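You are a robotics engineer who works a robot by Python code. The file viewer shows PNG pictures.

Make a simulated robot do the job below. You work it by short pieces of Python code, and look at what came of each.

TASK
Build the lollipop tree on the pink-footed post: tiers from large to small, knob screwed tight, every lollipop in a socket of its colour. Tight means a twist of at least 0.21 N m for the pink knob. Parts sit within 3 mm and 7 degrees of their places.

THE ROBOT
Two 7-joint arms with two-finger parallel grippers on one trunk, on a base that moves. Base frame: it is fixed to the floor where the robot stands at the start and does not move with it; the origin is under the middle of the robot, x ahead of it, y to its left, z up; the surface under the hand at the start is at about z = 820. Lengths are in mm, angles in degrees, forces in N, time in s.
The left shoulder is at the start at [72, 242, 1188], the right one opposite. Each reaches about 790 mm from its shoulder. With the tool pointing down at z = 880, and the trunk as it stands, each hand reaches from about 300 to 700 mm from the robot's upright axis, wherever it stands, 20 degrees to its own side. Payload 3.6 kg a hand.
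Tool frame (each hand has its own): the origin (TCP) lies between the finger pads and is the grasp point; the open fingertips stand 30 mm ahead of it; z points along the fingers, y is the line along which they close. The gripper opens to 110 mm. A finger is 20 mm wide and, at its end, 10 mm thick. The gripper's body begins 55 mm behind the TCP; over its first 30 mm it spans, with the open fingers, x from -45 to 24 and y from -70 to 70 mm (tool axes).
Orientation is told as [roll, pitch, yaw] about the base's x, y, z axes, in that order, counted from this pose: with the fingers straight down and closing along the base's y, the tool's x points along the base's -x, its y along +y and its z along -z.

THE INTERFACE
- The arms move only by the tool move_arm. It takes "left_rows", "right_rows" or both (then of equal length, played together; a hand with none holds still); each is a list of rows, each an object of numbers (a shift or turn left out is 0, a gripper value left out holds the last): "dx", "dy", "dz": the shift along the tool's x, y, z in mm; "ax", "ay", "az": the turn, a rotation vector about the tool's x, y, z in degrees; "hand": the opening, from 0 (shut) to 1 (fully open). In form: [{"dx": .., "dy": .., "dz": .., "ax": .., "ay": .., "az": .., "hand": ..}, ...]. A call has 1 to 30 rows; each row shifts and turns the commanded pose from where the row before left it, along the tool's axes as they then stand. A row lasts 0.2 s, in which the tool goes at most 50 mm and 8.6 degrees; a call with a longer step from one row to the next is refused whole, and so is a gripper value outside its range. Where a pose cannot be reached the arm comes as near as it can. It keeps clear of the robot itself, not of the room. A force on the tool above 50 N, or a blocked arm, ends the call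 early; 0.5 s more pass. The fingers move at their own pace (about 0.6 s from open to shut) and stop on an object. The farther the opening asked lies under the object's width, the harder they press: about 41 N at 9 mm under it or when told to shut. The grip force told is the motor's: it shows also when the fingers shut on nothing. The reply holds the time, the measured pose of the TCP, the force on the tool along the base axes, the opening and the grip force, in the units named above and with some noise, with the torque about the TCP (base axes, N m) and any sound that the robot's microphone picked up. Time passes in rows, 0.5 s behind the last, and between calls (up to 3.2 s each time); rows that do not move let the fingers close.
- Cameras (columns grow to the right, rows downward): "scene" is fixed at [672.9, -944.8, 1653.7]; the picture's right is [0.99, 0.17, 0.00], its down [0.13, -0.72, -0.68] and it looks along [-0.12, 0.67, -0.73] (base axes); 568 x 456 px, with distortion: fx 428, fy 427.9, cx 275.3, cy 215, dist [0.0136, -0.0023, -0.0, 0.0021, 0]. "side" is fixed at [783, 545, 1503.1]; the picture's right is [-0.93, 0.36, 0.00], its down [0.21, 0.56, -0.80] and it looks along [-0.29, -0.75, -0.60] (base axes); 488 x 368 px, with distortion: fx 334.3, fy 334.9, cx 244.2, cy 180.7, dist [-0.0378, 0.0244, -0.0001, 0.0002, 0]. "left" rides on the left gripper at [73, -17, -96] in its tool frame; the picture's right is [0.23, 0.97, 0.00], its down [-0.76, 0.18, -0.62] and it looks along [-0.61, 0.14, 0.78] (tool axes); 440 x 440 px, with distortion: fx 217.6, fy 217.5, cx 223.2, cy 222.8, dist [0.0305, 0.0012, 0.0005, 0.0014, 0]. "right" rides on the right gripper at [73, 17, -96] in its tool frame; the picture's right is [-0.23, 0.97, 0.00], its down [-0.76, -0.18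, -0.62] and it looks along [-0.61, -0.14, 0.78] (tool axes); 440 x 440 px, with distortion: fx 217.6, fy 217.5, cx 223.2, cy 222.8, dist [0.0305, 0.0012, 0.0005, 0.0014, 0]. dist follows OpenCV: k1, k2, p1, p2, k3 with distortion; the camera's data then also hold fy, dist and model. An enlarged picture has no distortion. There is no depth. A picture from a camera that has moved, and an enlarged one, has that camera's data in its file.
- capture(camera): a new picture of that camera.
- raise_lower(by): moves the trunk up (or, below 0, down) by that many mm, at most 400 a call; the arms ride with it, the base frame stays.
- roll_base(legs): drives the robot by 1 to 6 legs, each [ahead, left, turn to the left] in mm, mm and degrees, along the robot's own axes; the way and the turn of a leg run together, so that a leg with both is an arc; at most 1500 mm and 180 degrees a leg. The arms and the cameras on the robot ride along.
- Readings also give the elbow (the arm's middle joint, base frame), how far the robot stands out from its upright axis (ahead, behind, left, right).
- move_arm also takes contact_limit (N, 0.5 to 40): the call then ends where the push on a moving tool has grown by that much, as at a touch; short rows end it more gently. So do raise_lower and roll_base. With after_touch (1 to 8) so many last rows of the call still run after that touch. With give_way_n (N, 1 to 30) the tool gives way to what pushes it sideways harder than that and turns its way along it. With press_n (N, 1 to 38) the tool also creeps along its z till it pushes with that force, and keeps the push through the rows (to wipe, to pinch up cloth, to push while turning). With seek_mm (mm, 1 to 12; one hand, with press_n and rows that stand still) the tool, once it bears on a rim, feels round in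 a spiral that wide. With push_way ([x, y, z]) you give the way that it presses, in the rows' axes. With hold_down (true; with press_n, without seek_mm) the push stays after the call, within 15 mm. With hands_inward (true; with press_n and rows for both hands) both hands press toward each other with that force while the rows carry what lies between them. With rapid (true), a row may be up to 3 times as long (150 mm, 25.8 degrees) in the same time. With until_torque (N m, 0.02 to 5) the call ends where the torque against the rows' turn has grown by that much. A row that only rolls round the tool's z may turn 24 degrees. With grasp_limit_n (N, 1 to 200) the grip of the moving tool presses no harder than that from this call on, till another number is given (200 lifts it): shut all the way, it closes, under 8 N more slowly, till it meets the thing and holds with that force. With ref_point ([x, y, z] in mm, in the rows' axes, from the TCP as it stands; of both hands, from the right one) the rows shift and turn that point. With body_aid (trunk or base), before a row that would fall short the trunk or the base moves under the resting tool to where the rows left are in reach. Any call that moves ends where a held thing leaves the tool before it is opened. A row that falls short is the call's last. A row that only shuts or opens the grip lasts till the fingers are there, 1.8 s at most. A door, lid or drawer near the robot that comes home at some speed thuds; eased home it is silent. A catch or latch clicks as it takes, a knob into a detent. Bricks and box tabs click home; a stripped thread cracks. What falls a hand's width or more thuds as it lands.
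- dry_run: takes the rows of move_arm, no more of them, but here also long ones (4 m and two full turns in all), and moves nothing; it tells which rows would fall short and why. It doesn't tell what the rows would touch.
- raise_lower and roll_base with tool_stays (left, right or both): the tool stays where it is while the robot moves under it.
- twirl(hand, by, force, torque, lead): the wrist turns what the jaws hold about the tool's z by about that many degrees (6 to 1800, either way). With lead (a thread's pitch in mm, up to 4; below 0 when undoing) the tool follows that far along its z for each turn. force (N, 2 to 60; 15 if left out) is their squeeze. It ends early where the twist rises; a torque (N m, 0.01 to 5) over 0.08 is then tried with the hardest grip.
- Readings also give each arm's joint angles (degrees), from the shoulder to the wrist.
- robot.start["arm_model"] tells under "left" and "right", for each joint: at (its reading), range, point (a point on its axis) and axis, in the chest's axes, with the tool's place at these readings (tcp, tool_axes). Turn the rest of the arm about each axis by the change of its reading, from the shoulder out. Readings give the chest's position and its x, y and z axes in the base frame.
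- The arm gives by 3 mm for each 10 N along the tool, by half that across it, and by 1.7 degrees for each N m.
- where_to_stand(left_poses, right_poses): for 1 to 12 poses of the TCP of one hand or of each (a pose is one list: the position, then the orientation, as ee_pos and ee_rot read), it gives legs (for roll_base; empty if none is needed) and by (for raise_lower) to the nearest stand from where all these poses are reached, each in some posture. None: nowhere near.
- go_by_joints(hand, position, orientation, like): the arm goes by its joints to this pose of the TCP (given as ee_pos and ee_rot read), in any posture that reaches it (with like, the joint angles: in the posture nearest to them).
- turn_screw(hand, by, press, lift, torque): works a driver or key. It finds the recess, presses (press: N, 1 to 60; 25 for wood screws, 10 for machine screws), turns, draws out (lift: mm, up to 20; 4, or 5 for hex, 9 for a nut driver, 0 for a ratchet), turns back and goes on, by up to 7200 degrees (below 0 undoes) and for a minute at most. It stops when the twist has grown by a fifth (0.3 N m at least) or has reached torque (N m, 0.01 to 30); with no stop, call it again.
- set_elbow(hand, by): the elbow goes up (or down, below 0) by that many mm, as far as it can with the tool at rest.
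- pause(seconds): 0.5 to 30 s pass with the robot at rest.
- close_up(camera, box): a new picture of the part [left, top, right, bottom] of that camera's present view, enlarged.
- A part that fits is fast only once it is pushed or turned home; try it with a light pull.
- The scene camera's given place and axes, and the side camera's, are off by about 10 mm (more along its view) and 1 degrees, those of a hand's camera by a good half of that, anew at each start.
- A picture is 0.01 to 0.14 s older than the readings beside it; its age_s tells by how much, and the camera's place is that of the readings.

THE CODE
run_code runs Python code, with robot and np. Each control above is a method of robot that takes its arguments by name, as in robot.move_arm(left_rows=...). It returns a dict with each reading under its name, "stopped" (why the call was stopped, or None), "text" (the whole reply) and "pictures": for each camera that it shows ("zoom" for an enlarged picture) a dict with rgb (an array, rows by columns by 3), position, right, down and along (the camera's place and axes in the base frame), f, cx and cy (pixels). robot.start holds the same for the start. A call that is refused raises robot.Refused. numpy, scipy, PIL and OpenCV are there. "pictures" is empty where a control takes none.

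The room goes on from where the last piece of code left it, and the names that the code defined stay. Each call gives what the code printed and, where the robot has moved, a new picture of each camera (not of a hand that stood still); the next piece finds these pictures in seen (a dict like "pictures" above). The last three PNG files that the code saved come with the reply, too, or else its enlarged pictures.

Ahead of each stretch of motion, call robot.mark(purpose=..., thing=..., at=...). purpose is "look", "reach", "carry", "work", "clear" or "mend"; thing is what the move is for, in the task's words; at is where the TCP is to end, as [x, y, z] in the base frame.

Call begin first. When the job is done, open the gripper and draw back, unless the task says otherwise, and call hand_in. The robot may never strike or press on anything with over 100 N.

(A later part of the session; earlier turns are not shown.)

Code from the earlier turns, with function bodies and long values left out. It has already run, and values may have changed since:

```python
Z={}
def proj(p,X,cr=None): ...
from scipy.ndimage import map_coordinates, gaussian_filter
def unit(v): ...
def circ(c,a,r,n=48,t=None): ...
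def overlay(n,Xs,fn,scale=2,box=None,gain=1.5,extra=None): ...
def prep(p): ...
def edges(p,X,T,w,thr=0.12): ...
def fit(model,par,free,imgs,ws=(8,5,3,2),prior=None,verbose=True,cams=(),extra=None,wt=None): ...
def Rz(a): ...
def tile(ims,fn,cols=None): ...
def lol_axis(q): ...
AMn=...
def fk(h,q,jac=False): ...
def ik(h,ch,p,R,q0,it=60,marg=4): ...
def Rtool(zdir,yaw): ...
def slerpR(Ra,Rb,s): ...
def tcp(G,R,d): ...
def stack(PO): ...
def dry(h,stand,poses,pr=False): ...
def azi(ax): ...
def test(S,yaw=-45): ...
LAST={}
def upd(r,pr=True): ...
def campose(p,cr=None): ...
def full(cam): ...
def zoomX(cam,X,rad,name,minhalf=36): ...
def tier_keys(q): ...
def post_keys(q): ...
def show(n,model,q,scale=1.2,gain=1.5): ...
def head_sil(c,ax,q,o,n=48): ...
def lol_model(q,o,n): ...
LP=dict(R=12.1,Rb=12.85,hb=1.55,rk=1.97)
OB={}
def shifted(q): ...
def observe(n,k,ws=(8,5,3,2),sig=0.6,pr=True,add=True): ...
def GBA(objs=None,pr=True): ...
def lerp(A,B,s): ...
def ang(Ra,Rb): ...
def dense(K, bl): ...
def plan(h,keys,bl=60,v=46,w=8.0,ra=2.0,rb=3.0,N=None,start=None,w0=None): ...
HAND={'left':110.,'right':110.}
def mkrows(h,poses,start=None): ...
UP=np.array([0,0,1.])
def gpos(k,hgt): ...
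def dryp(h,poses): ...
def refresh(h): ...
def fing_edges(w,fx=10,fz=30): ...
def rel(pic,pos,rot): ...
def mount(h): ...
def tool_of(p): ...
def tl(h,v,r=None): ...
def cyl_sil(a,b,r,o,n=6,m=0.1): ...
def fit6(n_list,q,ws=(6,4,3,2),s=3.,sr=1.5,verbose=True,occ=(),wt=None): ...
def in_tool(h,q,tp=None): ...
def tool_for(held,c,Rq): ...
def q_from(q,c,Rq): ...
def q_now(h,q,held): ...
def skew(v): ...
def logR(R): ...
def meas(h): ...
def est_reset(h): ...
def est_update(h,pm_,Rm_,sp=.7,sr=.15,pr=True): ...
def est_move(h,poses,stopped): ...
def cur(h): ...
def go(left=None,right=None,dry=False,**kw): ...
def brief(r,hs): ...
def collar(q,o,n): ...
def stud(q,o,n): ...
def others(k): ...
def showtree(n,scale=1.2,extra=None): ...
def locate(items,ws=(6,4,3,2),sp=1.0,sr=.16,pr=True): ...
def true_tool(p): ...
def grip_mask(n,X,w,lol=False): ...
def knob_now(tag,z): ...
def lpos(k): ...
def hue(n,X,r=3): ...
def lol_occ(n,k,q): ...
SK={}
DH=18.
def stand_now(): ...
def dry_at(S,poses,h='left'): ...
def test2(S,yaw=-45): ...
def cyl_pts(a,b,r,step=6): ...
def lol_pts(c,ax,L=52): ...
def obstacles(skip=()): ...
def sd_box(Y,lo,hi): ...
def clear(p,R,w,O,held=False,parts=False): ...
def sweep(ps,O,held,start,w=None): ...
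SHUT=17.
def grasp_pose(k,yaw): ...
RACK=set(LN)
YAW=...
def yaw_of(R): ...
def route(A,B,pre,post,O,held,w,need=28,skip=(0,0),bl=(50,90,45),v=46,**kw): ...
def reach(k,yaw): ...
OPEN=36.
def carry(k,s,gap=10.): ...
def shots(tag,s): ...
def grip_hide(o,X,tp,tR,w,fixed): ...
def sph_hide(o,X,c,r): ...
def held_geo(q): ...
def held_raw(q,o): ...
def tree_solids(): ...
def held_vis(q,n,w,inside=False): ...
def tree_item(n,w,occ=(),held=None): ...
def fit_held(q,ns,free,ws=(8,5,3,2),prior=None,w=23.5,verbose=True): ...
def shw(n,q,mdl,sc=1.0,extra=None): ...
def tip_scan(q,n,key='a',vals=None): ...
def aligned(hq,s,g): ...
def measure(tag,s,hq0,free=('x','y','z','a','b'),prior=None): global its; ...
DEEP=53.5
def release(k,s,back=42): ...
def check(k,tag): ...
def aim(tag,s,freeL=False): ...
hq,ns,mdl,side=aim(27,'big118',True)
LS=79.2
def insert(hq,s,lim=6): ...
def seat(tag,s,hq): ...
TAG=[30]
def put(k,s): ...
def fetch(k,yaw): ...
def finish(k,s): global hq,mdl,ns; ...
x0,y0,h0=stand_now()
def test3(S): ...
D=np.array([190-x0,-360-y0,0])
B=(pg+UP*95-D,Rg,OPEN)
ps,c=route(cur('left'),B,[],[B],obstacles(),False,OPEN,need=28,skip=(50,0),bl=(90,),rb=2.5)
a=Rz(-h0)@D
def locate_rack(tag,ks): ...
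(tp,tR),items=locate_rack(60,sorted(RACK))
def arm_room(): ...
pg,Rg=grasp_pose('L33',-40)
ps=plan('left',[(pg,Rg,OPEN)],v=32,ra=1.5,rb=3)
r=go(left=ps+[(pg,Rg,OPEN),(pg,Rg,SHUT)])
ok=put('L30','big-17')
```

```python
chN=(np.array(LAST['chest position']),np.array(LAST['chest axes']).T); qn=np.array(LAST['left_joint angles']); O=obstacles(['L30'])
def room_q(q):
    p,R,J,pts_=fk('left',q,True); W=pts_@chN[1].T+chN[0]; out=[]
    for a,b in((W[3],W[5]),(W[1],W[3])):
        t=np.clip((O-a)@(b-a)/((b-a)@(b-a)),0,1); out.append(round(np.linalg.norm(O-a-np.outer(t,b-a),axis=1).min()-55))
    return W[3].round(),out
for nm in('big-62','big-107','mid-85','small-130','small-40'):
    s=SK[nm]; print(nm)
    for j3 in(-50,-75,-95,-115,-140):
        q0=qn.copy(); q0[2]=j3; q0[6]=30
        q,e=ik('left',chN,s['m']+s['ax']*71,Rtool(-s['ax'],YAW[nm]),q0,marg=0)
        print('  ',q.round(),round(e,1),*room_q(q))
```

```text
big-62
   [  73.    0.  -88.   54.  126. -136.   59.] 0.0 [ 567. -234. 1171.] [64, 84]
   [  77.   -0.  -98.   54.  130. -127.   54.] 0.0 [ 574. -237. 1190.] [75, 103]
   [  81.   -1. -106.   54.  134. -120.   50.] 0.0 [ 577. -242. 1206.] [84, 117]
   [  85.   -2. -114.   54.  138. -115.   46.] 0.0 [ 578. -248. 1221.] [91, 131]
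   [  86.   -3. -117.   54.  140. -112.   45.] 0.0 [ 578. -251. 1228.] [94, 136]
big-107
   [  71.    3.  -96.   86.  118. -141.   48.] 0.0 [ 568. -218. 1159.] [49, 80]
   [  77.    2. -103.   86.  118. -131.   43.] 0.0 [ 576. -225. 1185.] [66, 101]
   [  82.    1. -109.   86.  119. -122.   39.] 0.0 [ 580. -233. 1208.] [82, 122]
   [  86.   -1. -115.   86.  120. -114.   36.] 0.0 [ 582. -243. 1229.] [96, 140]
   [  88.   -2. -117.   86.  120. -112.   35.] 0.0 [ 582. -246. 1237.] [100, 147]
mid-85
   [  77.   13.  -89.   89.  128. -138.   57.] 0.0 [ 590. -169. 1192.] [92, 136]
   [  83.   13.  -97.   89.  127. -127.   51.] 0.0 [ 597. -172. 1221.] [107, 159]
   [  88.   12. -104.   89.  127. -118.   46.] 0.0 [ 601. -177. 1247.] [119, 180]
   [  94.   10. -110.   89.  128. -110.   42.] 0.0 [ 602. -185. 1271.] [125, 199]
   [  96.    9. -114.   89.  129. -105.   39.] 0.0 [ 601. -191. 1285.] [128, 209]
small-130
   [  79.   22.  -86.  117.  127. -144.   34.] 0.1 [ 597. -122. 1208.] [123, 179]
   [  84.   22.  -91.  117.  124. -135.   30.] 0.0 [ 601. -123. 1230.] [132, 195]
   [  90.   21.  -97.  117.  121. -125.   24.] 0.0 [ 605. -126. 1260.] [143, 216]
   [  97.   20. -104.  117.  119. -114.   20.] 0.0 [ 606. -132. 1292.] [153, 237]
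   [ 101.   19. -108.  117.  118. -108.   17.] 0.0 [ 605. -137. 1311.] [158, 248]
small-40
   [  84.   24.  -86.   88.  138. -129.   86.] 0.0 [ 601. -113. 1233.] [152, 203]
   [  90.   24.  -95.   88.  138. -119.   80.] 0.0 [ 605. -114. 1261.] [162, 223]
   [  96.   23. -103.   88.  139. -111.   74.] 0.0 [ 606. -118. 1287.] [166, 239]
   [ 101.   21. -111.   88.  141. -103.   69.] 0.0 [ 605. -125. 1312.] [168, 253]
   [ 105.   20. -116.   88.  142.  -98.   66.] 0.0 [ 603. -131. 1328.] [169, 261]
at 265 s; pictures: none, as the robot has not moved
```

```python
release('L30','big-17'); fetch('L21',-40); ok=put('L21','big-62'); print(ok); arm_room()
```

```text
t=266.5 stopped=None
 left pos [716.5, -353.4, 976.6] rot [-1.8, 27.6, -20.3] F [-1.0, -0.4, -0.3] M [-0.01, -0.02, 0.01] w 36.1 g 0.2 q [82, 10, -95, 43, 144, -124, 72]
 left innovation [1.1 0.2 1.7] [-0.06  0.11  0.07]
reach rows 14 room [17, 16, 27, 30, 46, 60, 60, 60, 60, 60, 37, 17, 14, 14]
t=271.4 stopped=None
 left pos [709.5, 58.8, 921.9] rot [0.4, -1.7, -40.1] F [0.7, 0.8, 1.7] M [0.17, -0.09, 0.06] w 23.0 g 24.1 q [60, 76, -80, 83, 106, -76, 3] | left_mean force: [0.23, 0.19, 0.6]
 left innovation [0.3 0.3 0.5] [ 0.22 -0.03 -0.09]
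carry rows 18 room [9, 9, 15, 36, 52, 60, 60, 60, 60, 60, 60, 34, 22, 19, 19, 25, 14, 9]
t=275.5 stopped=None
 left pos [655.5, -422.5, 968.7] rot [0.2, 27.9, -61.8] F [0.4, 0.2, 0.6] M [0.0, 0.01, -0.02] w 23.0 g 25.0 q [80, -2, -97, 52, 135, -131, 56]
 left innovation [-0.3  0.8 -0.6] [-0.15 -0.15  0.2 ]
shot [ 0.12 -0.02  0.15 -0.37 -0.34 -1.11] med 0.54 n 468
held {'x': -0.72, 'y': -0.15, 'z': 18.29, 'a': -0.44, 'b': -0.86, 'L': 79.2} a by sides 0.33 by tip -0.5 score 8.2 | gap 8.2 side [-0.54 -1.72]
 left innovation [-0.8  0.7  0.1] [-0.04 -0.06  0.12]
t=277.9 stopped=None
 left pos [647.9, -409.8, 938.2] rot [1.3, 28.8, -61.9] F [3.2, -0.3, 3.9] M [0.1, -0.11, -0.06] w 23.0 g 24.2 q [77, -1, -98, 54, 130, -128, 55]
 left innovation [-1.4 -1.   0.5] [ 0.25 -0.14 -0.06]
head over the mouth by the arm 52.6 F along 4.3 F tool [ 0.31  2.76 -4.22]
shot [ 0.16  0.17  0.27 -0.58  1.4   0.11] med 0.51 n 449
seen: head along 53.5 side 1.8 angle 1.9
True
elbow [ 573.1 -239.9 1191.6] room fore/upper arm [75, 103]
at 278 s; pictures: scene, left, side, a.png
```

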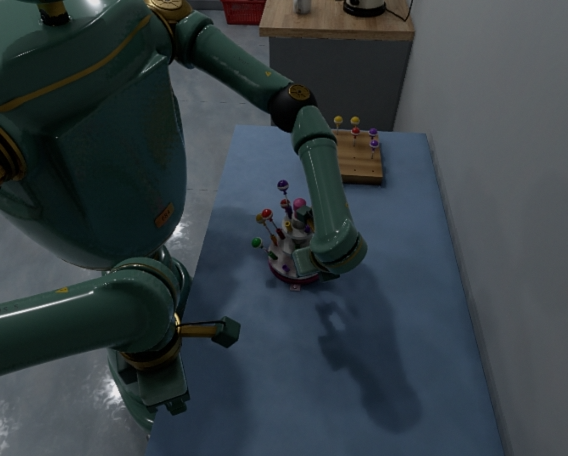

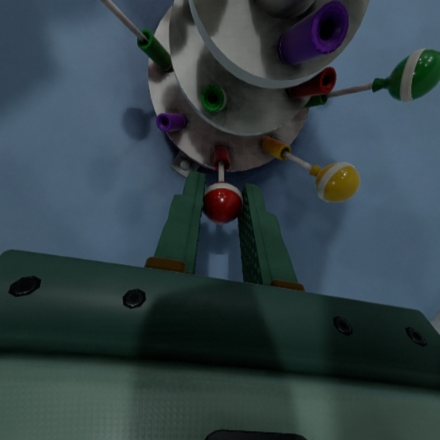

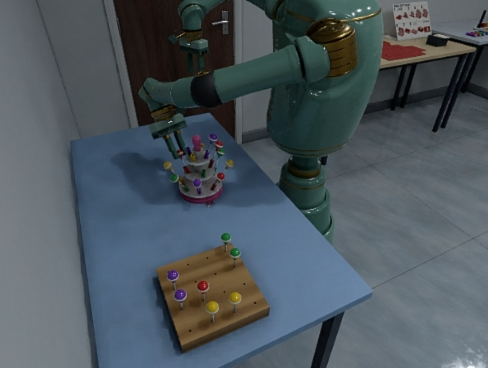

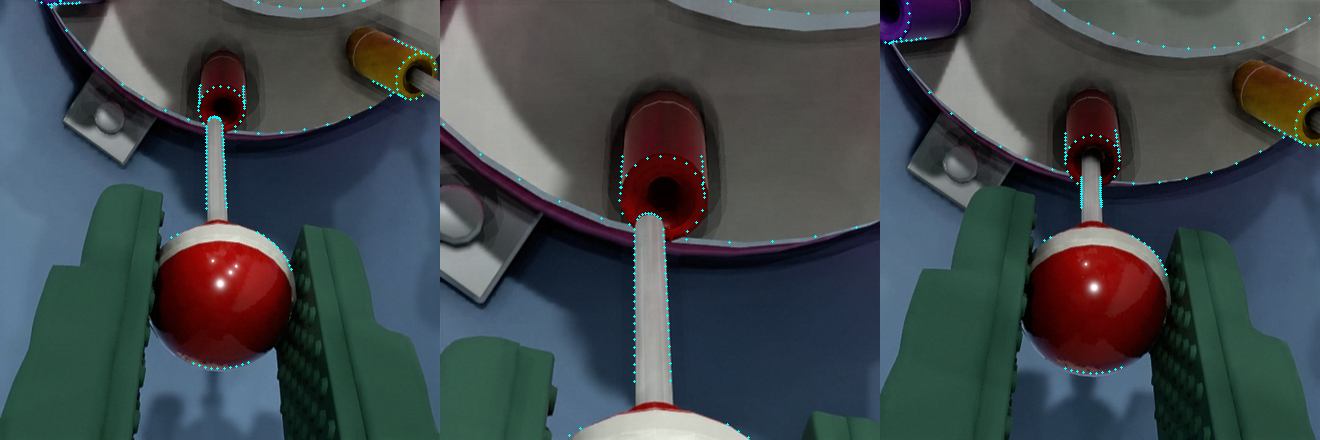

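```python
release('L21','big-62'); fetch('L31',-60); ok=put('L31','big-107'); print(ok); arm_room()
```

```text
t=279.9 stopped=None
 left pos [657.2, -427.8, 976.1] rot [1.3, 28.8, -61.9] F [-0.8, -0.1, 0.9] M [0.01, -0.01, 0.0] w 36.1 g 0.2 q [81, -4, -98, 50, 136, -133, 56]
 left innovation [-0.5 -1.   0.1] [ 0.19 -0.08 -0.02]
reach rows 16 room [17, 15, 25, 28, 38, 39, 58, 60, 60, 60, 60, 60, 48, 29, 28, 27]
t=284.4 stopped=None
 left pos [758.5, 61.4, 921.3] rot [1.0, -1.4, -60.1] F [-0.6, 0.7, 1.1] M [0.07, -0.06, -0.05] w 23.3 g 24.7 q [57, 67, -69, 68, 106, -84, -22] | left_mean force: [0.15, 0.2, 0.47]
 left innovation [-1.  -0.7  0.1] [ 0.27 -0.04 -0.05]
carry rows 21 room [9, 9, 15, 45, 60, 60, 60, 60, 60, 60, 60, 60, 60, 60, 60, 38, 25, 20, 23, 15, 9]
t=289.6 stopped=None
 left pos [564.4, -432.9, 967.7] rot [0.4, 27.9, -106.9] F [0.0, 0.0, -0.1] M [0.02, 0.01, 0.03] w 23.3 g 25.4 q [81, 0, -102, 86, 124, -133, 46]
 left innovation [-0.6 -1.9 -1.2] [-0.22 -0.1  -0.06]
shot [ 0.05  0.07 -0.06 -1.3  -0.66  0.1 ] med 0.48 n 466
held {'x': -0.67, 'y': 0.07, 'z': 18.5, 'a': -0.37, 'b': 1.16, 'L': 79.2} a by sides -7.37 by tip -0.1 score 0.9 | gap 8.2 side [-3.86  1.58]
 left innovation [-1.  -1.6 -1.3] [-0.16 -0.17 -0.01]
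t=292.3 stopped=None
 left pos [573.6, -413.8, 939.6] rot [-1.0, 28.5, -106.9] F [1.0, -1.7, 0.1] M [-0.12, -0.01, -0.02] w 23.3 g 24.9 q [77, 2, -103, 85, 120, -131, 43]
 left innovation [ 2.2 -0.2  1.1] [-0.08 -0.06  0.05]
head over the mouth by the arm 51.4 F along 0.7 F tool [-1.13  1.44 -0.75]
shot [ 0.03  0.17  0.16 -2.31  1.25 -1.47] med 0.51 n 480
seen: head along 52.7 side 2.3 angle 0.9
False
elbow [ 576.9 -224.7 1184.1] room fore/upper arm [65, 101]
at 292 s; pictures: scene, left, side, a.png
```

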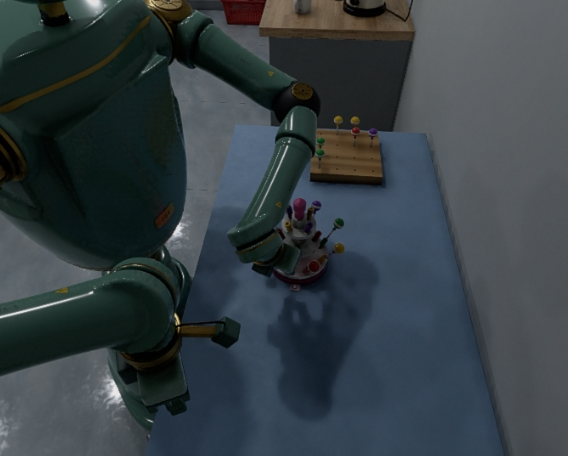

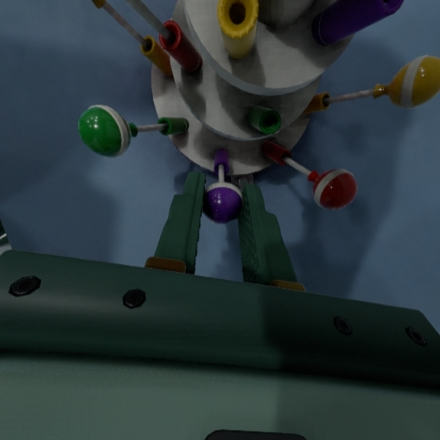

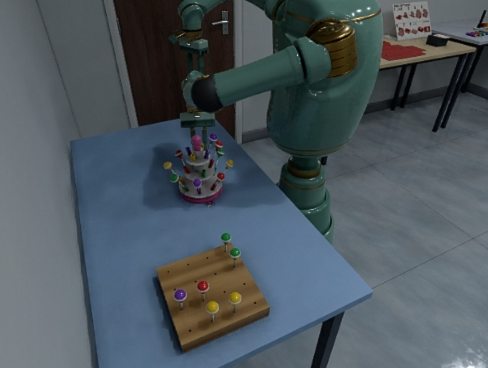

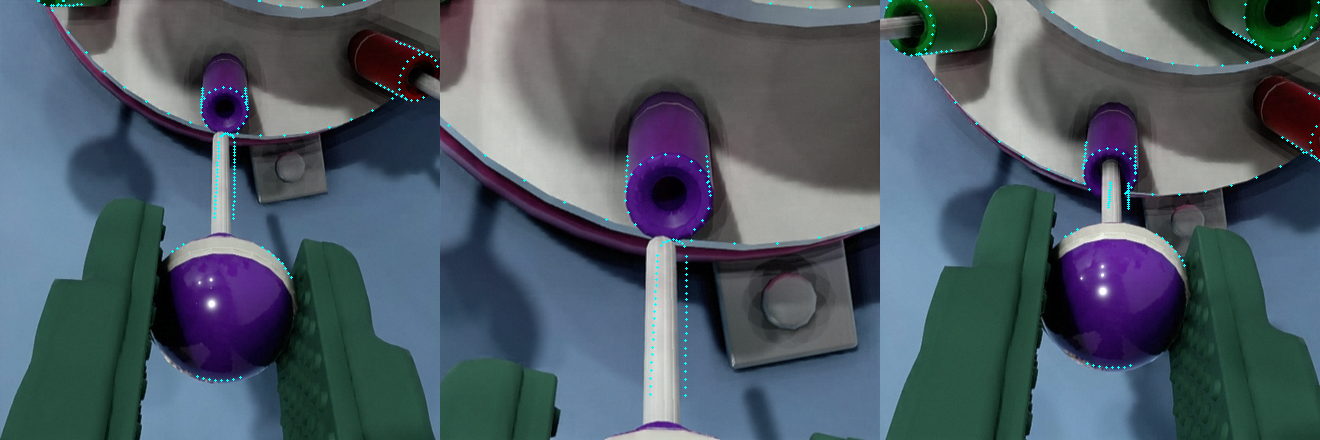

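```python
def fit_hand(q,ns,tip=True):
    q=dict(q,L=60. if tip else 48.); ns=ns[:2]
    V={n:held_vis(q,n,23.5) for n in ns}
    for n in ns: V[n][-9:]=False
    def m0(qq,o,n):
        X,Tt,v=held_raw(qq,o); return X,Tt,v&V[n]
    pri={'a':(q['a'],.3),'b':(0,2),'y':(0,.3),'z':(DH,1.5),'x':(0,2)}
    Vh={n:V[n]&(np.arange(len(V[n]))<72) for n in ns}
    def mh(qq,o,n):
        X,Tt,v=held_raw(qq,o); return X,Tt,v&Vh[n]
    q=fit(mh,q,['x','y','z'],[ns[0]],ws=(14,8,4,2),prior=pri,verbose=False)
    n=ns[1]; o=campose(Z[n])[1]; g=prep(Z[n]); bs=np.arange(-4,4.01,.1); sc=[]
    for b in bs:
        c,ax=held_geo(dict(q,b=b)); val=[]
        for rr in(1.65,2.35):
            X=cyl_sil(c-ax*32,c-ax*(68 if tip else 50),rr,o,24,0)[0]; uv=proj(Z[n],X); val.append(np.stack([map_coordinates(g[i],[uv[:,1],uv[:,0]],order=1,mode='nearest') for i in range(3)],1))
        d=np.linalg.norm(val[0]-val[1],axis=1); sc.append(np.sqrt(np.sqrt(d[:24]).mean()*np.sqrt(d[24:]).mean()))
    q['b']=bs[int(np.argmax(sc))]; b0=q['b']
    q=fit(m0,q,['x','y','z','b'],ns,ws=(3,2),prior=pri,verbose=False); score=None; mdl=m0
    if tip:
        q['L']=LS; vals=np.arange(-2.5,2.51,.1); sc=tip_scan(q,n,'a',vals); q['a']=vals[sc.argmax()]; score=sc.max(); pri['a']=(q['a'],.3)
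        q,mdl=fit_held(q,ns,['x','y','z','a','b'],ws=(2,2),prior=pri,verbose=False)
    X,Tt,v=mdl(q,o,n); v=v&(np.arange(len(v))>=72); e,nr,ok=edges(Z[n],X[v],Tt[v],3); good=(ok&(np.abs(((proj(Z[n],X[v])-e)*nr).sum(1))<1.5)).mean()
    return q,mdl,score,good
def aim(tag,s):
    q,ns=measure(tag,s,dict(LP,x=0.,y=0.,z=DH,a=0.,b=0.,L=LS))
    q,mdl,score,good=fit_hand(q,ns)
    c,ax=held_geo(q); e=c-ax*q['L']-SK[s]['m']; sx=SK[s]['ax']; side=q['tool'][1].T@(e-sx*(e@sx))
    print('held',{k:round(float(q[k]),2) for k in('x','y','z','a','b')},'tip score',round(score,1),'edges',round(good,2),'| gap',round(e@sx,1),'side',side[:2])
    est_update('left',*q['tool'],.45,.25,pr=False); q['sound']=score>1.5 and good>.65
    return q,ns,mdl,side
def seat(tag,s,hq,again=True):
    q,ns=measure(tag,s,hq); q,m0,_,good=fit_hand(q,ns,False)
    c,ax=held_geo(q); e=c-SK[s]['m']; sx=SK[s]['ax']; al=e@sx; sd=np.linalg.norm(e-sx*al)
    print('seen: head along',round(al,1),'side',round(sd,1),'angle',round(np.degrees(np.arccos(ax@sx)),1),'in hand',{k:round(float(q[k]),2) for k in('x','y','z','b')},'edges',round(good,2))
    return al,sd,shw(ns[0],q,m0,1.0)
def finish(k,s):
    global hq,ns,mdl
    TAG[0]+=2; hq,ns,mdl,side=aim(TAG[0],s); ims=[shw(n,hq,mdl,1.0) for n in ns[:2]]
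    ok=hq['sound'] and np.linalg.norm(side)<6 and abs(hq['a'])<2.3 and abs(hq['b'])<3.5 and abs(hq['z']-DH)<3 and abs(hq['y'])<.8
    if not ok: tile(ims,'a.png'); print('AIM DOUBTFUL'); return False
    insert(hq,s); al,sd,im=seat(TAG[0]+1,s,hq); tile(ims+[im],'a.png')
    return abs(al-DEEP)<1.5 and sd<2.2
t=TAG[0]; ns0=[f'l{t}_lol',f'l{t}_tip']
q0,m_,score,good=fit_hand(dict(LP,tool=true_tool(Z[ns0[0]]),x=0.,y=0.,z=DH,a=0.,b=0.,L=LS),ns0); print({k:round(float(q0[k]),2) for k in'xyzab'},score,good)
al,sd,im=seat(t+1,'big-107',q0)
tile([shw(ns0[1],q0,m_),im],'a.png')
```

```text
{'x': -0.14, 'y': -0.16, 'z': 17.6, 'a': -0.33, 'b': 0.0} 7.552159427849496 0.8867924528301887
shot [ 0.03  0.17  0.22 -2.38  1.19 -1.44] med 0.5 n 490
seen: head along 53.5 side 2.6 angle 1.5 in hand {'x': -0.33, 'y': -0.1, 'z': 18.1, 'b': -0.43} edges 1.0
at 292 s; pictures: a.png
```

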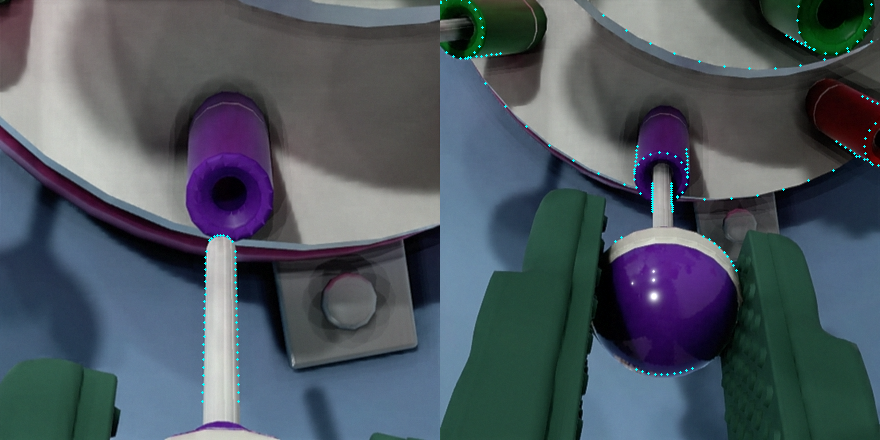

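```python
release('L31','big-107'); fetch('L01',-85); ok=put('L01','mid-85'); print(ok); arm_room()
```

```text
t=294.0 stopped=None
 left pos [566.4, -432.2, 976.5] rot [-0.9, 28.6, -106.9] F [0.5, -0.4, -0.1] M [0.0, -0.01, -0.01] w 36.2 g 0.1 q [83, -1, -103, 85, 127, -132, 45]
 left innovation [-0.3 -0.3  1. ] [-0.02 -0.14 -0.01]
dry: [18] left hand would fall short: row 7, 8, 9, 10 (row 7: joint 4 at its end (1 is at the shoulder); short by 7.0 mm and 1.0 degrees; another posture of the arm reaches the last pose; with body_aid the robot looks for a place from which the rows are in reach)
dry: [18] left hand would fall short: row 7, 8, 9, 10, 11, 12, 13, 14 (row 7: joint 4 at its end (1 is at the shoulder); short by 32.0 mm and 2.0 degrees; another posture of the arm reaches the last pose; with body_aid the robot looks for a place from which the rows are in reach)
Traceback (most recent call last):
  File "code77", line 2, in <module>
    release('L31','big-107'); fetch('L01',-85); ok=put('L01','mid-85'); print(ok); arm_room()
                              ~~~~~^^^^^^^^^^^
  File "code65", line 15, in fetch
    r=reach(k,yaw); assert r['stopped'] is None and 21<r['left_gripper_width']<26
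  File "code55", line 27, in reach
    ps,c=route(A,B,[],[B,(pg,Rg,OPEN)],obstacles([k]),False,OPEN,need=25,skip=(50,70),bl=(90,(60,45)),rb=3.5)
         ~~~~~^^^^^^^^^^^^^^^^^^^^^^^^^^^^^^^^^^^^^^^^^^^^^^^^^^^^^^^^^^^^^^^^^^^^^^^^^^^^^^^^^^^^^^^^^^^^^^^
  File "code55", line 24, in route
    raise RuntimeError('no route')
RuntimeError: no route
at 294 s; pictures: scene, left, side
```

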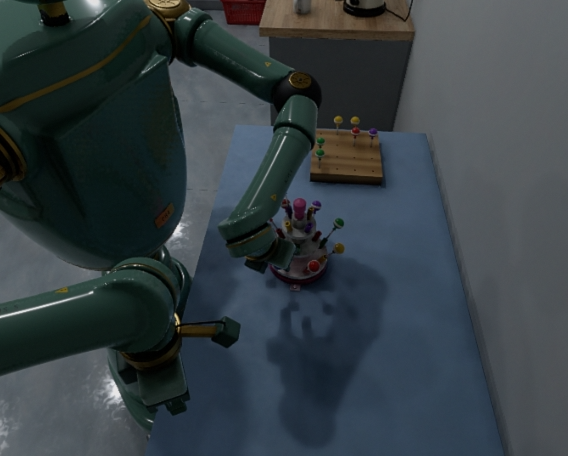

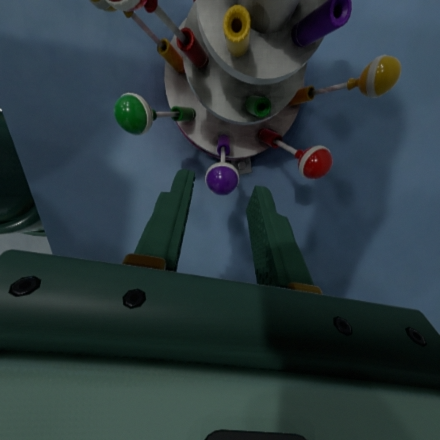

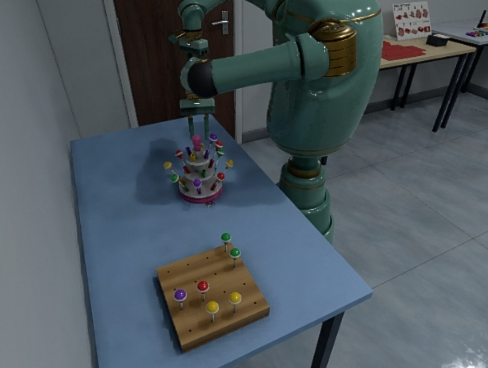

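```python
def route(A,B,pre,post,O,held,w,need=28,skip=(0,0),bl=(50,90,45),v=46,**kw):
    d=B[0]-A[0]; side=unit(np.cross(UP,d)); C=[]
    for s in(.5,.7,.3,.2,.8,.12,.88):
        for o in(0,40,-40,80,-80,120,-120,160,-160):
            for hz in(0,25,50,75,100,125,150,180):
                M=A[0]+d*s+side*o+UP*hz; C.append((np.linalg.norm(M-A[0])+np.linalg.norm(B[0]-M),s,M))
    C.sort(key=lambda c:c[0]); tried=0; p0=cur('left')[0]
    for L,s,M in C:
        f=np.linalg.norm(M-A[0])/L; Rm_=slerpR(A[1],B[1],f)
        if clear(M,Rm_,w,O,held)<need: continue
        if any(clear(a[0]+(b[0]-a[0])*t,slerpR(a[1],b[1],t),w,O,held)<need-8 for a,b,t in((A,(M,Rm_),.6),((M,Rm_),B,.4))): continue
        ps=plan('left',pre+[(M,Rm_,w if not held else None)]+post,bl=bl,v=v,**kw)
        c=sweep(ps,O,held,cur('left'),None if not held else 26)
        far=np.array([np.linalg.norm(x[0]-p0)>skip[0] and np.linalg.norm(x[0]-ps[-1][0])>skip[1] for x in ps])
        far[1:]&=far[:-1]
        if (c[far]>=need).all() and c.min()>=6:
            if len(ps)<=28 and go(left=ps,dry=True): return ps,c
            tried+=1
            if tried>8: break
    raise RuntimeError('no route')
fetch('L01',-85); ok=put('L01','mid-85'); print(ok); arm_room()
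```

```text
reach rows 17 room [22, 31, 37, 31, 38, 34, 36, 58, 60, 60, 60, 60, 60, 50, 38, 36, 35]
t=298.8 stopped=None
 left pos [610.2, 48.7, 921.2] rot [1.5, -1.2, -85.0] F [0.7, -0.1, 1.0] M [-0.03, 0.0, 0.03] w 23.4 g 24.4 q [60, 91, -90, 108, 97, -66, -33] | left_mean force: [-0.1, -0.02, 0.01]
 left innovation [-0.1 -1.1  0.1] [-0.04 -0.05  0.02]
carry rows 17 room [8, 8, 14, 35, 28, 30, 52, 60, 60, 42, 36, 22, 20, 7, 9, 11, 7]
t=302.7 stopped=None
 left pos [606.5, -401.5, 1026.7] rot [-0.6, 20.9, -87.4] F [-0.4, 0.9, -0.4] M [-0.01, -0.03, -0.02] w 23.4 g 24.7 q [88, 10, -98, 88, 132, -127, 51]
 left innovation [-1.5  0.   1.4] [ 0.07 -0.11 -0.27]
shot [-0.09  0.08  0.07 -0.62  0.72 -0.12] med 0.45 n 802
held {'x': -4.77, 'y': 1.16, 'z': 25.17, 'a': -2.48, 'b': 0.12} tip score 0.2 edges 0.41 | gap 3.8 side [-8.2   0.16]
AIM DOUBTFUL
False
elbow [ 600.7 -183.8 1250.3] room fore/upper arm [140, 180]
at 303 s; pictures: scene, left, side, a.png
```

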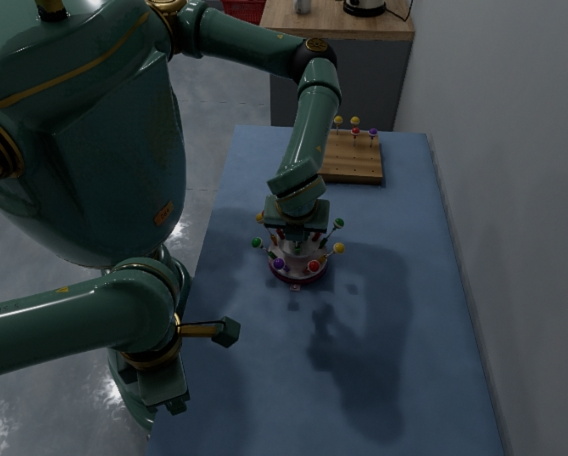

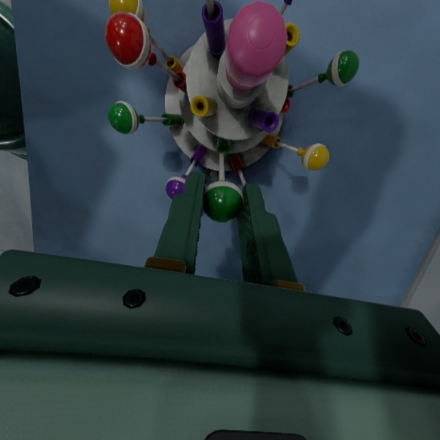

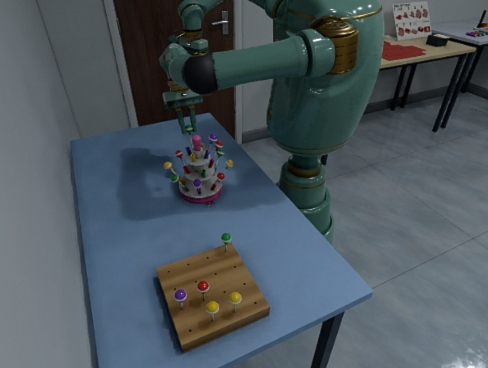

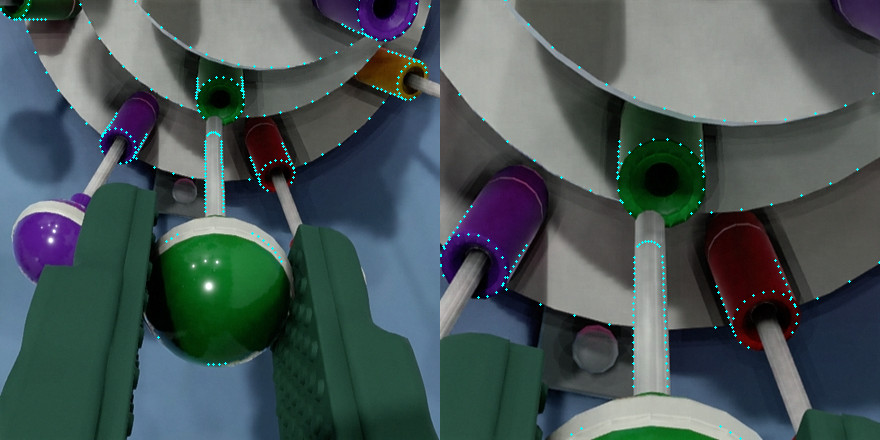

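```python
def inner(q,o):
    c,ax=held_geo(q); X,Tt=circ(c+ax*q['hi'],ax,q['ri'],72); w=o-c; w=unit(w-ax*(w@ax)); return X,Tt,((X-c)@w>0.55*q['ri'])
for qq,n in((q0,ns0[0]),):
    r_=fit(lambda q,o,n:inner(q,o),dict(qq,hi=2.,ri=11.9),['hi'],[n],ws=(5,3,2))
HI=r_['hi']; LP.update(hi=HI,ri=11.9)
def head_model(q,o,n):
    X,Tt,v=held_raw(q,o); Xi,Ti,vi=inner(q,o); return np.vstack([X[:72],Xi]),np.vstack([Tt[:72],Ti]),np.concatenate([v[:72],vi])
def head_find(q,n):
    o=campose(Z[n])[1]; g=prep(Z[n]); gm=np.sqrt(sum(np.gradient(c)[0]**2+np.gradient(c)[1]**2 for c in g)); gm=gaussian_filter(np.sqrt(gm),1.0)
    q=dict(q,x=0.,y=-.1,z=DH,hi=HI,ri=11.9); X,Tt,v=head_model(q,o,n); v=v&~grip_hide(o,X,*q['tool'],23.5,False); X=X[v]; tR=q['tool'][1]; best=None
    for x in np.arange(-4,4.01,.25):
        for z in np.arange(-3,3.01,.5):
            uv=proj(Z[n],X+tR@[x,0,z]); s=map_coordinates(gm,[uv[:,1],uv[:,0]],order=1,mode='nearest').mean()*(1-0.004*z*z)
            if best is None or s>best[0]: best=(s,x,z)
    q.update(x=best[1],z=DH+best[2])
    return fit(lambda qq,o,n:head_model(qq,o,n)[:2]+(v,),q,['x','y','z'],[n],ws=(3,2),prior={'y':(-.1,.3),'z':(DH,1.2),'x':(0,2)},verbose=False)
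def fit_hand(q,ns,tip=True):
    ns=ns[:2]; q=head_find(dict(q,L=60. if tip else 48.),ns[0])
    V={n:held_vis(q,n,23.5) for n in ns}
    for n in ns: V[n][-9:]=False; V[n][:72]=False
    def m0(qq,o,n):
        X,Tt,v=held_raw(qq,o); return X,Tt,v&V[n]
    n=ns[1]; o=campose(Z[n])[1]; g=prep(Z[n]); bs=np.arange(-4,4.01,.1); sc=[]
    for b in bs:
        c,ax=held_geo(dict(q,b=b)); val=[]
        for rr in(1.65,2.35):
            X=cyl_sil(c-ax*32,c-ax*(68 if tip else 50),rr,o,24,0)[0]; uv=proj(Z[n],X); val.append(np.stack([map_coordinates(g[i],[uv[:,1],uv[:,0]],order=1,mode='nearest') for i in range(3)],1))
        d=np.linalg.norm(val[0]-val[1],axis=1); sc.append(np.sqrt(np.sqrt(d[:24]).mean()*np.sqrt(d[24:]).mean()))
    q['b']=bs[int(np.argmax(sc))]
    q=fit(m0,q,['b'],ns,ws=(3,2),verbose=False); score=None
    if tip:
        q['L']=LS; vals=np.arange(-2.5,2.51,.1); sc=tip_scan(q,n,'a',vals); q['a']=vals[sc.argmax()]; score=sc.max()
        V={n:held_vis(q,n,23.5) for n in ns}
        for k in ns: V[k][:72]=False
        q=fit(m0,q,['a','b'],ns,ws=(2,2),prior={'a':(q['a'],.3)},verbose=False)
    X,Tt,v=m0(q,o,n); e,nr,ok=edges(Z[n],X[v],Tt[v],3); good=(ok&(np.abs(((proj(Z[n],X[v])-e)*nr).sum(1))<1.5)).mean()
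    def mdl(qq,o,n):
        A=m0(qq,o,n); B=head_model(qq,o,n); return np.vstack([A[0],B[0]]),np.vstack([A[1],B[1]]),np.concatenate([A[2],B[2]&~grip_hide(o,B[0],*qq['tool'],23.5,False)])
    return q,mdl,score,good
for t in(27,32,34,36,38,40,42,44,46,TAG[0]):
    nn=[f'l{t}_lol',f'l{t}_tip']
    if nn[0] not in Z: continue
    qq,m_,score,good=fit_hand(dict(LP,tool=true_tool(Z[nn[0]]),x=0.,y=0.,z=DH,a=0.,b=0.,L=LS),nn); print(t,{k:round(float(qq[k]),2) for k in'xyzab'},round(score,1),round(good,2))
tile([shw(n,qq,m_,1.3) for n in nn],'a.png')
```

```text
{'hi': 2.22} med|r| 0.23 n 22
27 {'x': -0.3, 'y': 0.0, 'z': 17.42, 'a': -0.55, 'b': -1.19} 8.3 1.0
32 {'x': 1.06, 'y': -0.14, 'z': 17.88, 'a': -1.28, 'b': 0.07} 5.5 1.0
code79:37: RuntimeWarning: Mean of empty slice.
  X,Tt,v=m0(q,o,n); e,nr,ok=edges(Z[n],X[v],Tt[v],3); good=(ok&(np.abs(((proj(Z[n],X[v])-e)*nr).sum(1))<1.5)).mean()
numpy/_core/_methods.py:144: RuntimeWarning: invalid value encountered in scalar divide
  ret = ret.dtype.type(ret / rcount)
34 {'x': -1.14, 'y': -0.12, 'z': 19.48, 'a': -1.0, 'b': 1.4} 4.2 nan
36 {'x': 0.01, 'y': -0.4, 'z': 18.06, 'a': -1.27, 'b': 1.66} 4.4 1.0
38 {'x': -0.5, 'y': 0.05, 'z': 18.39, 'a': -0.2, 'b': -0.91} 7.1 1.0
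40 {'x': -1.16, 'y': -0.3, 'z': 18.02, 'a': -0.52, 'b': 0.89} 4.3 1.0
42 {'x': -2.15, 'y': 0.01, 'z': 17.72, 'a': 0.77, 'b': -0.09} 5.9 0.89
44 {'x': -0.83, 'y': -0.03, 'z': 18.46, 'a': -0.44, 'b': -0.93} 8.7 1.0
46 {'x': -0.15, 'y': -0.14, 'z': 17.68, 'a': -0.4, 'b': -0.04} 7.4 1.0
48 {'x': 0.32, 'y': -0.04, 'z': 18.64, 'a': -1.25, 'b': -0.09} 2.1 0.9
at 303 s; pictures: a.png
```

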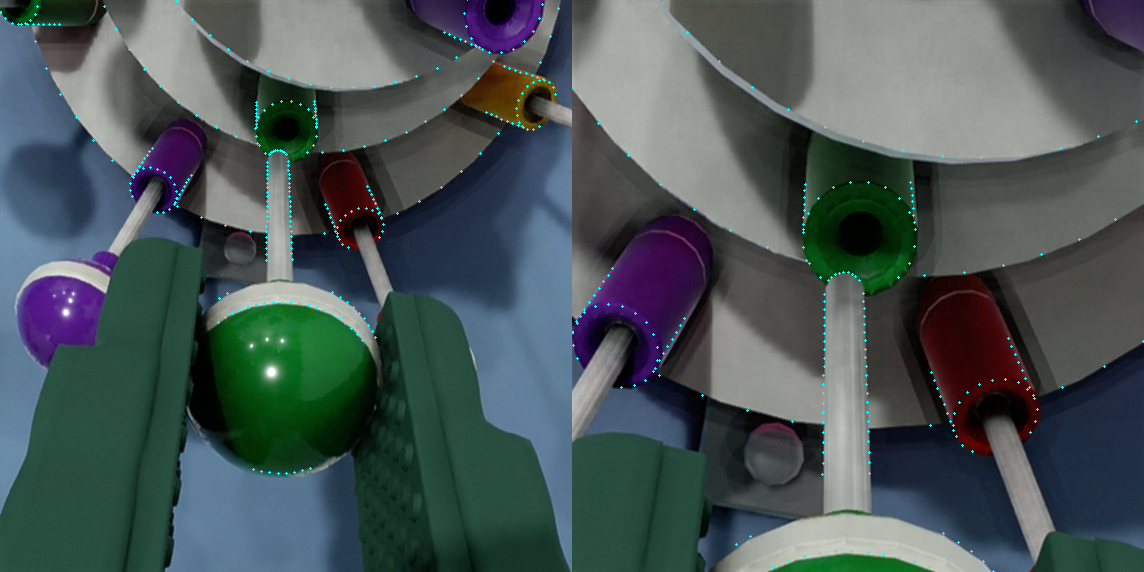

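```python
ok=finish('L01','mid-85'); print(ok)
```

```text
shot [-0.11  0.06  0.05 -0.53  0.69 -0.17] med 0.46 n 812
held {'x': 0.4, 'y': -0.08, 'z': 18.45, 'a': -1.25, 'b': -0.08} tip score 2.7 edges 0.9 | gap 10.5 side [-1.33 -1.4 ]
t=305.6 stopped=stopped in row 12 (left hand): the force on the tool changed by as much as was asked; the commanded pose now lies on the row's line, as far along as the tool got
 left pos [608.4, -389.2, 993.2] rot [-0.9, 22.1, -86.9] F [-0.3, -0.7, 1.0] M [0.03, 0.06, 0.01] w 23.4 g 24.9 q [83, 12, -98, 88, 127, -127, 50]
 left innovation [1.  0.6 0.2] [ 0.   -0.01  0.33]
head over the mouth by the arm 54.5 F along 1.2 F tool [-0.26 -0.35 -1.18]
shot [-0.24  0.    0.08 -1.52  0.12 -0.98] med 0.48 n 650
seen: head along 53.6 side 0.9 angle 0.4 in hand {'x': 0.31, 'y': -0.02, 'z': 18.39, 'b': -0.2} edges 1.0
True
at 306 s; pictures: scene, left, side, a.png
```

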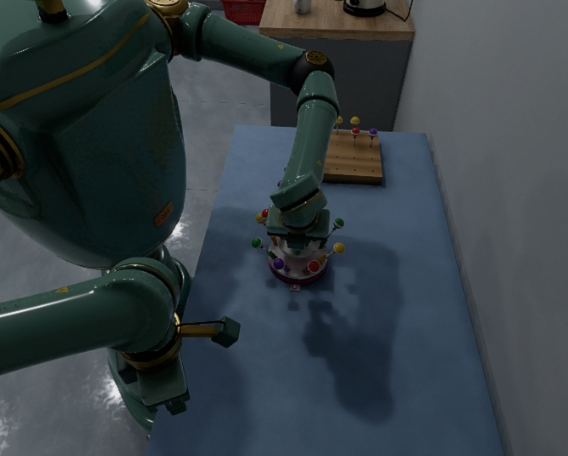

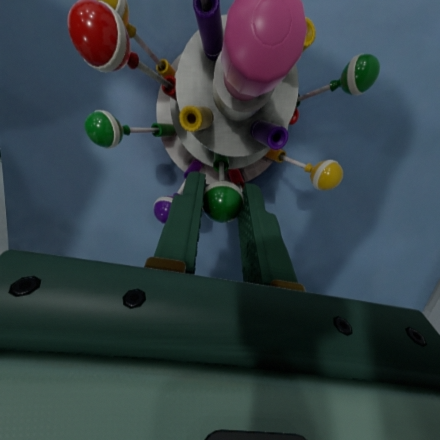

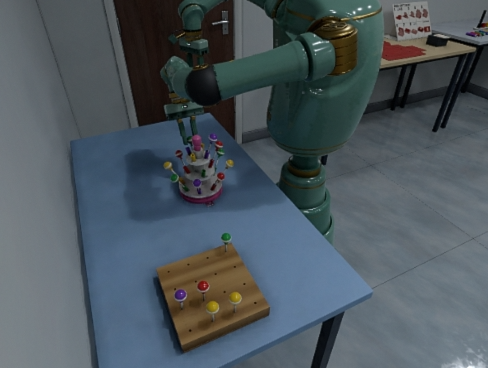

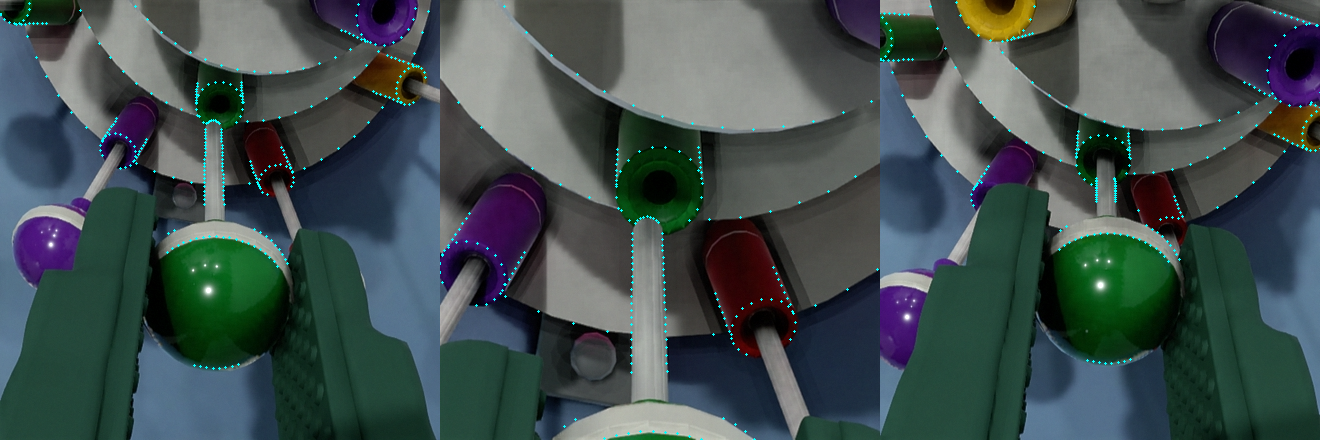

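```python
def route(A,B,pre,post,O,held,w,need=28,skip=(0,0),bl=(50,90,45),v=46,**kw):
    d=B[0]-A[0]; side=unit(np.cross(UP,d)); C=[]
    for s in(.5,.7,.3,.2,.8,.12,.88):
        for o in(0,40,-40,80,-80,120,-120,160,-160):
            for hz in(0,25,50,75,100,125,150,180):
                M=A[0]+d*s+side*o+UP*hz; C.append((np.linalg.norm(M-A[0])+np.linalg.norm(B[0]-M),s,M))
    C.sort(key=lambda c:c[0]); tried=0; p0=cur('left')[0]
    for L,s,M in C:
        f=np.linalg.norm(M-A[0])/L; Rm_=slerpR(A[1],B[1],f)
        if clear(M,Rm_,w,O,held)<need: continue
        if any(clear(a[0]+(b[0]-a[0])*t,slerpR(a[1],b[1],t),w,O,held)<need-8 for a,b,t in((A,(M,Rm_),.6),((M,Rm_),B,.4))): continue
        ps=plan('left',pre+[(M,Rm_,w if not held else None)]+post,bl=bl,v=v,**kw)
        c=sweep(ps,O,held,cur('left'),None if not held else 26)
        far=np.array([np.linalg.norm(x[0]-p0)>skip[0] and np.linalg.norm(x[0]-ps[-1][0])>skip[1] for x in ps])
        far[1:]&=far[:-1]
        if (c[far]>=need).all() and c.min()>=6 and (c[3:-2].min()>=14 if held else c[:-3].min()>=11):
            if len(ps)<=28 and go(left=ps,dry=True): return ps,c
            tried+=1
            if tried>8: break
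    raise RuntimeError('no route')
release('L01','mid-85'); fetch('L22',-40); ok=put('L22','mid4'); print(ok); arm_room()
```

```text
t=306.9 stopped=None
 left pos [610.9, -403.2, 1031.7] rot [-1.0, 22.1, -86.9] F [1.0, 0.2, -0.3] M [0.04, -0.02, 0.0] w 36.1 g 0.1 q [89, 9, -98, 86, 135, -129, 52]
 left innovation [1.2 1.3 0.2] [0.01 0.03 0.29]
reach rows 17 room [18, 16, 22, 30, 50, 60, 60, 60, 60, 60, 60, 60, 60, 37, 17, 14, 14]
t=311.6 stopped=None
 left pos [707.3, 112.8, 921.9] rot [-0.1, -1.6, -39.9] F [0.4, 0.0, -0.2] M [-0.02, 0.01, 0.02] w 23.2 g 24.4 q [58, 78, -80, 75, 111, -74, -9] | left_mean force: [-0.02, -0.1, -0.18]
 left innovation [1.5 0.1 1.2] [-0.03  0.3   0.05]
carry rows 16 room [15, 15, 19, 36, 52, 60, 60, 60, 60, 60, 53, 39, 28, 19, 12, 7]
t=315.1 stopped=None
 left pos [685.8, -310.7, 1025.0] rot [-0.8, 20.8, 1.6] F [0.1, 0.1, -0.1] M [0.0, 0.02, 0.0] w 23.2 g 24.1 q [84, 32, -91, 79, 138, -112, 100]
 left innovation [ 1.8 -0.1 -0.9] [ 0.13  0.13 -0.2 ]
shot [-0.12 -0.04  0.1   0.49 -0.07 -1.13] med 0.45 n 787
held {'x': -0.72, 'y': 0.15, 'z': 18.37, 'a': 0.55, 'b': -2.34} tip score 3.8 edges 1.0 | gap 9.2 side [-1.68 -3.01]
t=318.4 stopped=stopped in row 12 (left hand): the force on the tool changed by as much as was asked; the commanded pose now lies on the row's line, as far along as the tool got
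 left pos [670.8, -311.7, 993.5] rot [1.0, 20.2, 1.9] F [0.5, -0.4, 0.5] M [-0.04, -0.03, -0.01] w 23.2 g 24.1 q [81, 32, -92, 81, 134, -109, 100]
 left innovation [ 0.8  0.8 -0.3] [-0.13  0.17  0.18]
head over the mouth by the arm 54.3 F along 0.6 F tool [-0.28 -0.4  -0.65]
shot [-0.23 -0.02  0.04  0.23 -0.66 -0.05] med 0.49 n 664
seen: head along 54.3 side 0.9 angle 0.2 in hand {'x': -0.36, 'y': -0.12, 'z': 18.0, 'b': -2.21} edges 0.94
True
elbow [ 590.3  -67.6 1229.7] room fore/upper arm [134, 229]
at 318 s; pictures: scene, left, side, a.png
```

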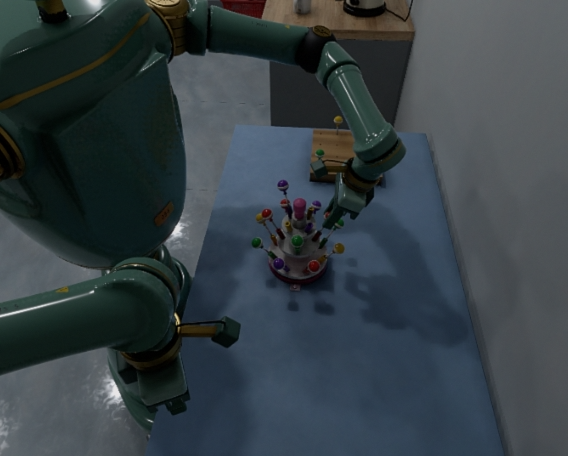

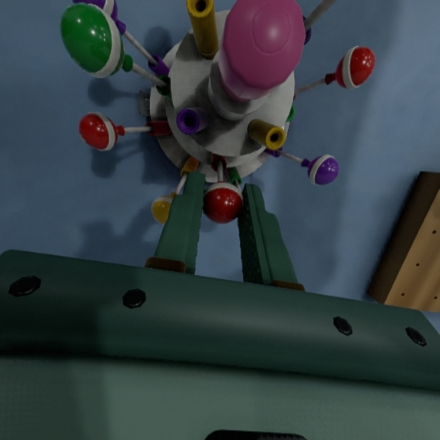

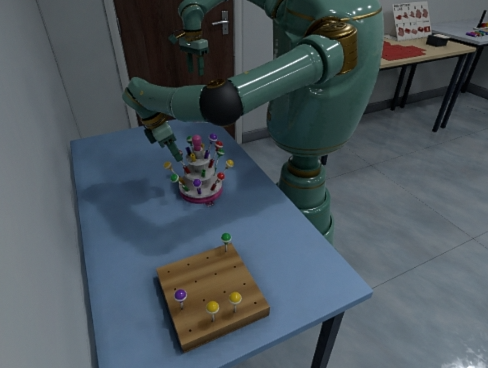

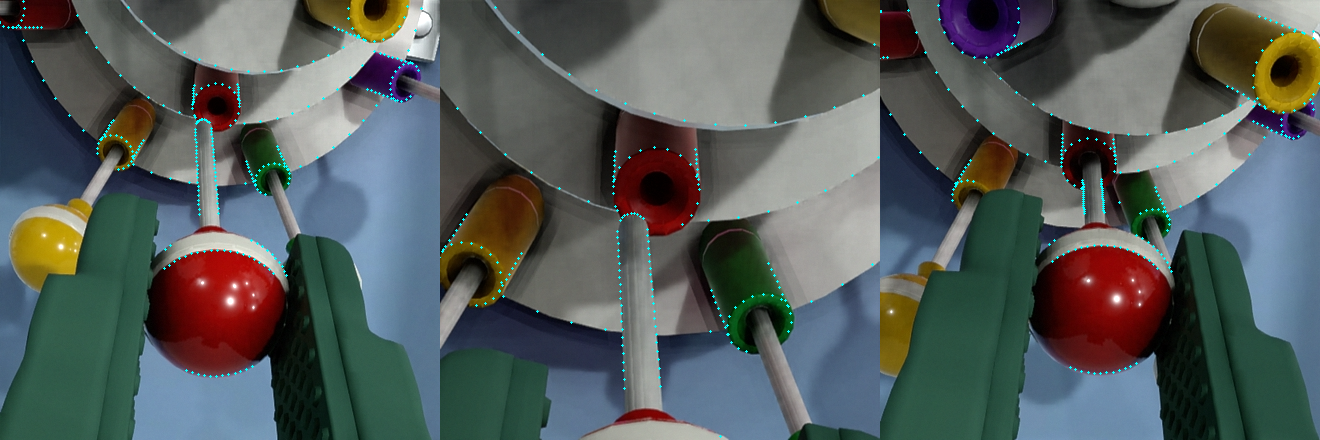

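```python
s=SK['mid95']; print([clear(s['m']+s['ax']*g,Rtool(-s['ax'],-87),OPEN,obstacles(['L00']),parts=True) for g in(71,90,110)])
release('L22','mid4'); fetch('L00',-45); ok=put('L00','mid95'); print(ok); arm_room()
```

```text
[{'tip': 21, 'fing': 23, 'body': 22, 'wrist': 69, 'cam': 115}, {'tip': 25, 'fing': 23, 'body': 41, 'wrist': 87, 'cam': 126}, {'tip': 25, 'fing': 24, 'body': 61, 'wrist': 107, 'cam': 139}]
t=319.8 stopped=None
 left pos [686.8, -312.2, 1031.8] rot [1.0, 20.3, 1.9] F [-0.3, -0.4, -0.4] M [0.01, -0.01, 0.0] w 36.4 g 0.1 q [86, 31, -92, 79, 140, -113, 101]
 left innovation [ 1.4 -0.4 -1.8] [-0.14  0.2   0.24]
reach rows 11 room [16, 12, 24, 57, 60, 60, 60, 60, 60, 44, 38]
t=323.3 stopped=None
 left pos [614.3, -4.8, 920.4] rot [0.4, -1.7, -44.7] F [1.4, 1.3, 0.5] M [0.06, -0.02, -0.01] w 23.2 g 24.7 q [58, 85, -86, 111, 93, -70, 20] | left_mean force: [-0.11, 0.03, 0.11]
 left innovation [-0.2  1.  -1. ] [0.12 0.08 0.25]
carry rows 12 room [11, 11, 15, 48, 60, 60, 60, 48, 32, 24, 12, 7]
t=326.1 stopped=None
 left pos [594.0, -234.6, 1024.5] rot [0.6, -20.5, -87.1] F [-0.5, 0.1, -0.8] M [-0.03, 0.01, -0.01] w 23.2 g 25.1 q [66, 68, -77, 129, 100, -79, 10]
 left innovation [ 0.4  0.  -1. ] [0.11 0.03 0.01]
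shot [-0.41  0.01  0.01 -1.04 -1.78 -1.56] med 0.48 n 572
held {'x': 0.72, 'y': -0.14, 'z': 16.62, 'a': -1.12, 'b': -1.03} tip score 5.6 edges 0.96 | gap 10.2 side [ 0.28 -2.03]
t=329.0 stopped=stopped in row 12 (left hand): the force on the tool changed by as much as was asked; the commanded pose now lies on the row's line, as far along as the tool got
 left pos [596.8, -249.1, 994.0] rot [1.4, -19.5, -86.9] F [-0.7, 1.2, 3.4] M [-0.08, -0.03, -0.02] w 23.2 g 24.4 q [63, 63, -78, 127, 93, -78, 12]
 left innovation [ 0.3 -0.2  0.1] [-0.26  0.18  0.17]
head over the mouth by the arm 55.4 F along 3.6 F tool [ 0.05 -0.54 -3.63]
shot [-0.43  0.04  0.15  0.57 -1.52 -0.35] med 0.48 n 449
seen: head along 55.4 side 0.8 angle 0.6 in hand {'x': 0.56, 'y': -0.23, 'z': 16.4, 'b': -0.6} edges 1.0
False
elbow [ 502.1   85.1 1208.5] room fore/upper arm [109, 281]
at 329 s; pictures: scene, left, side, a.png
```

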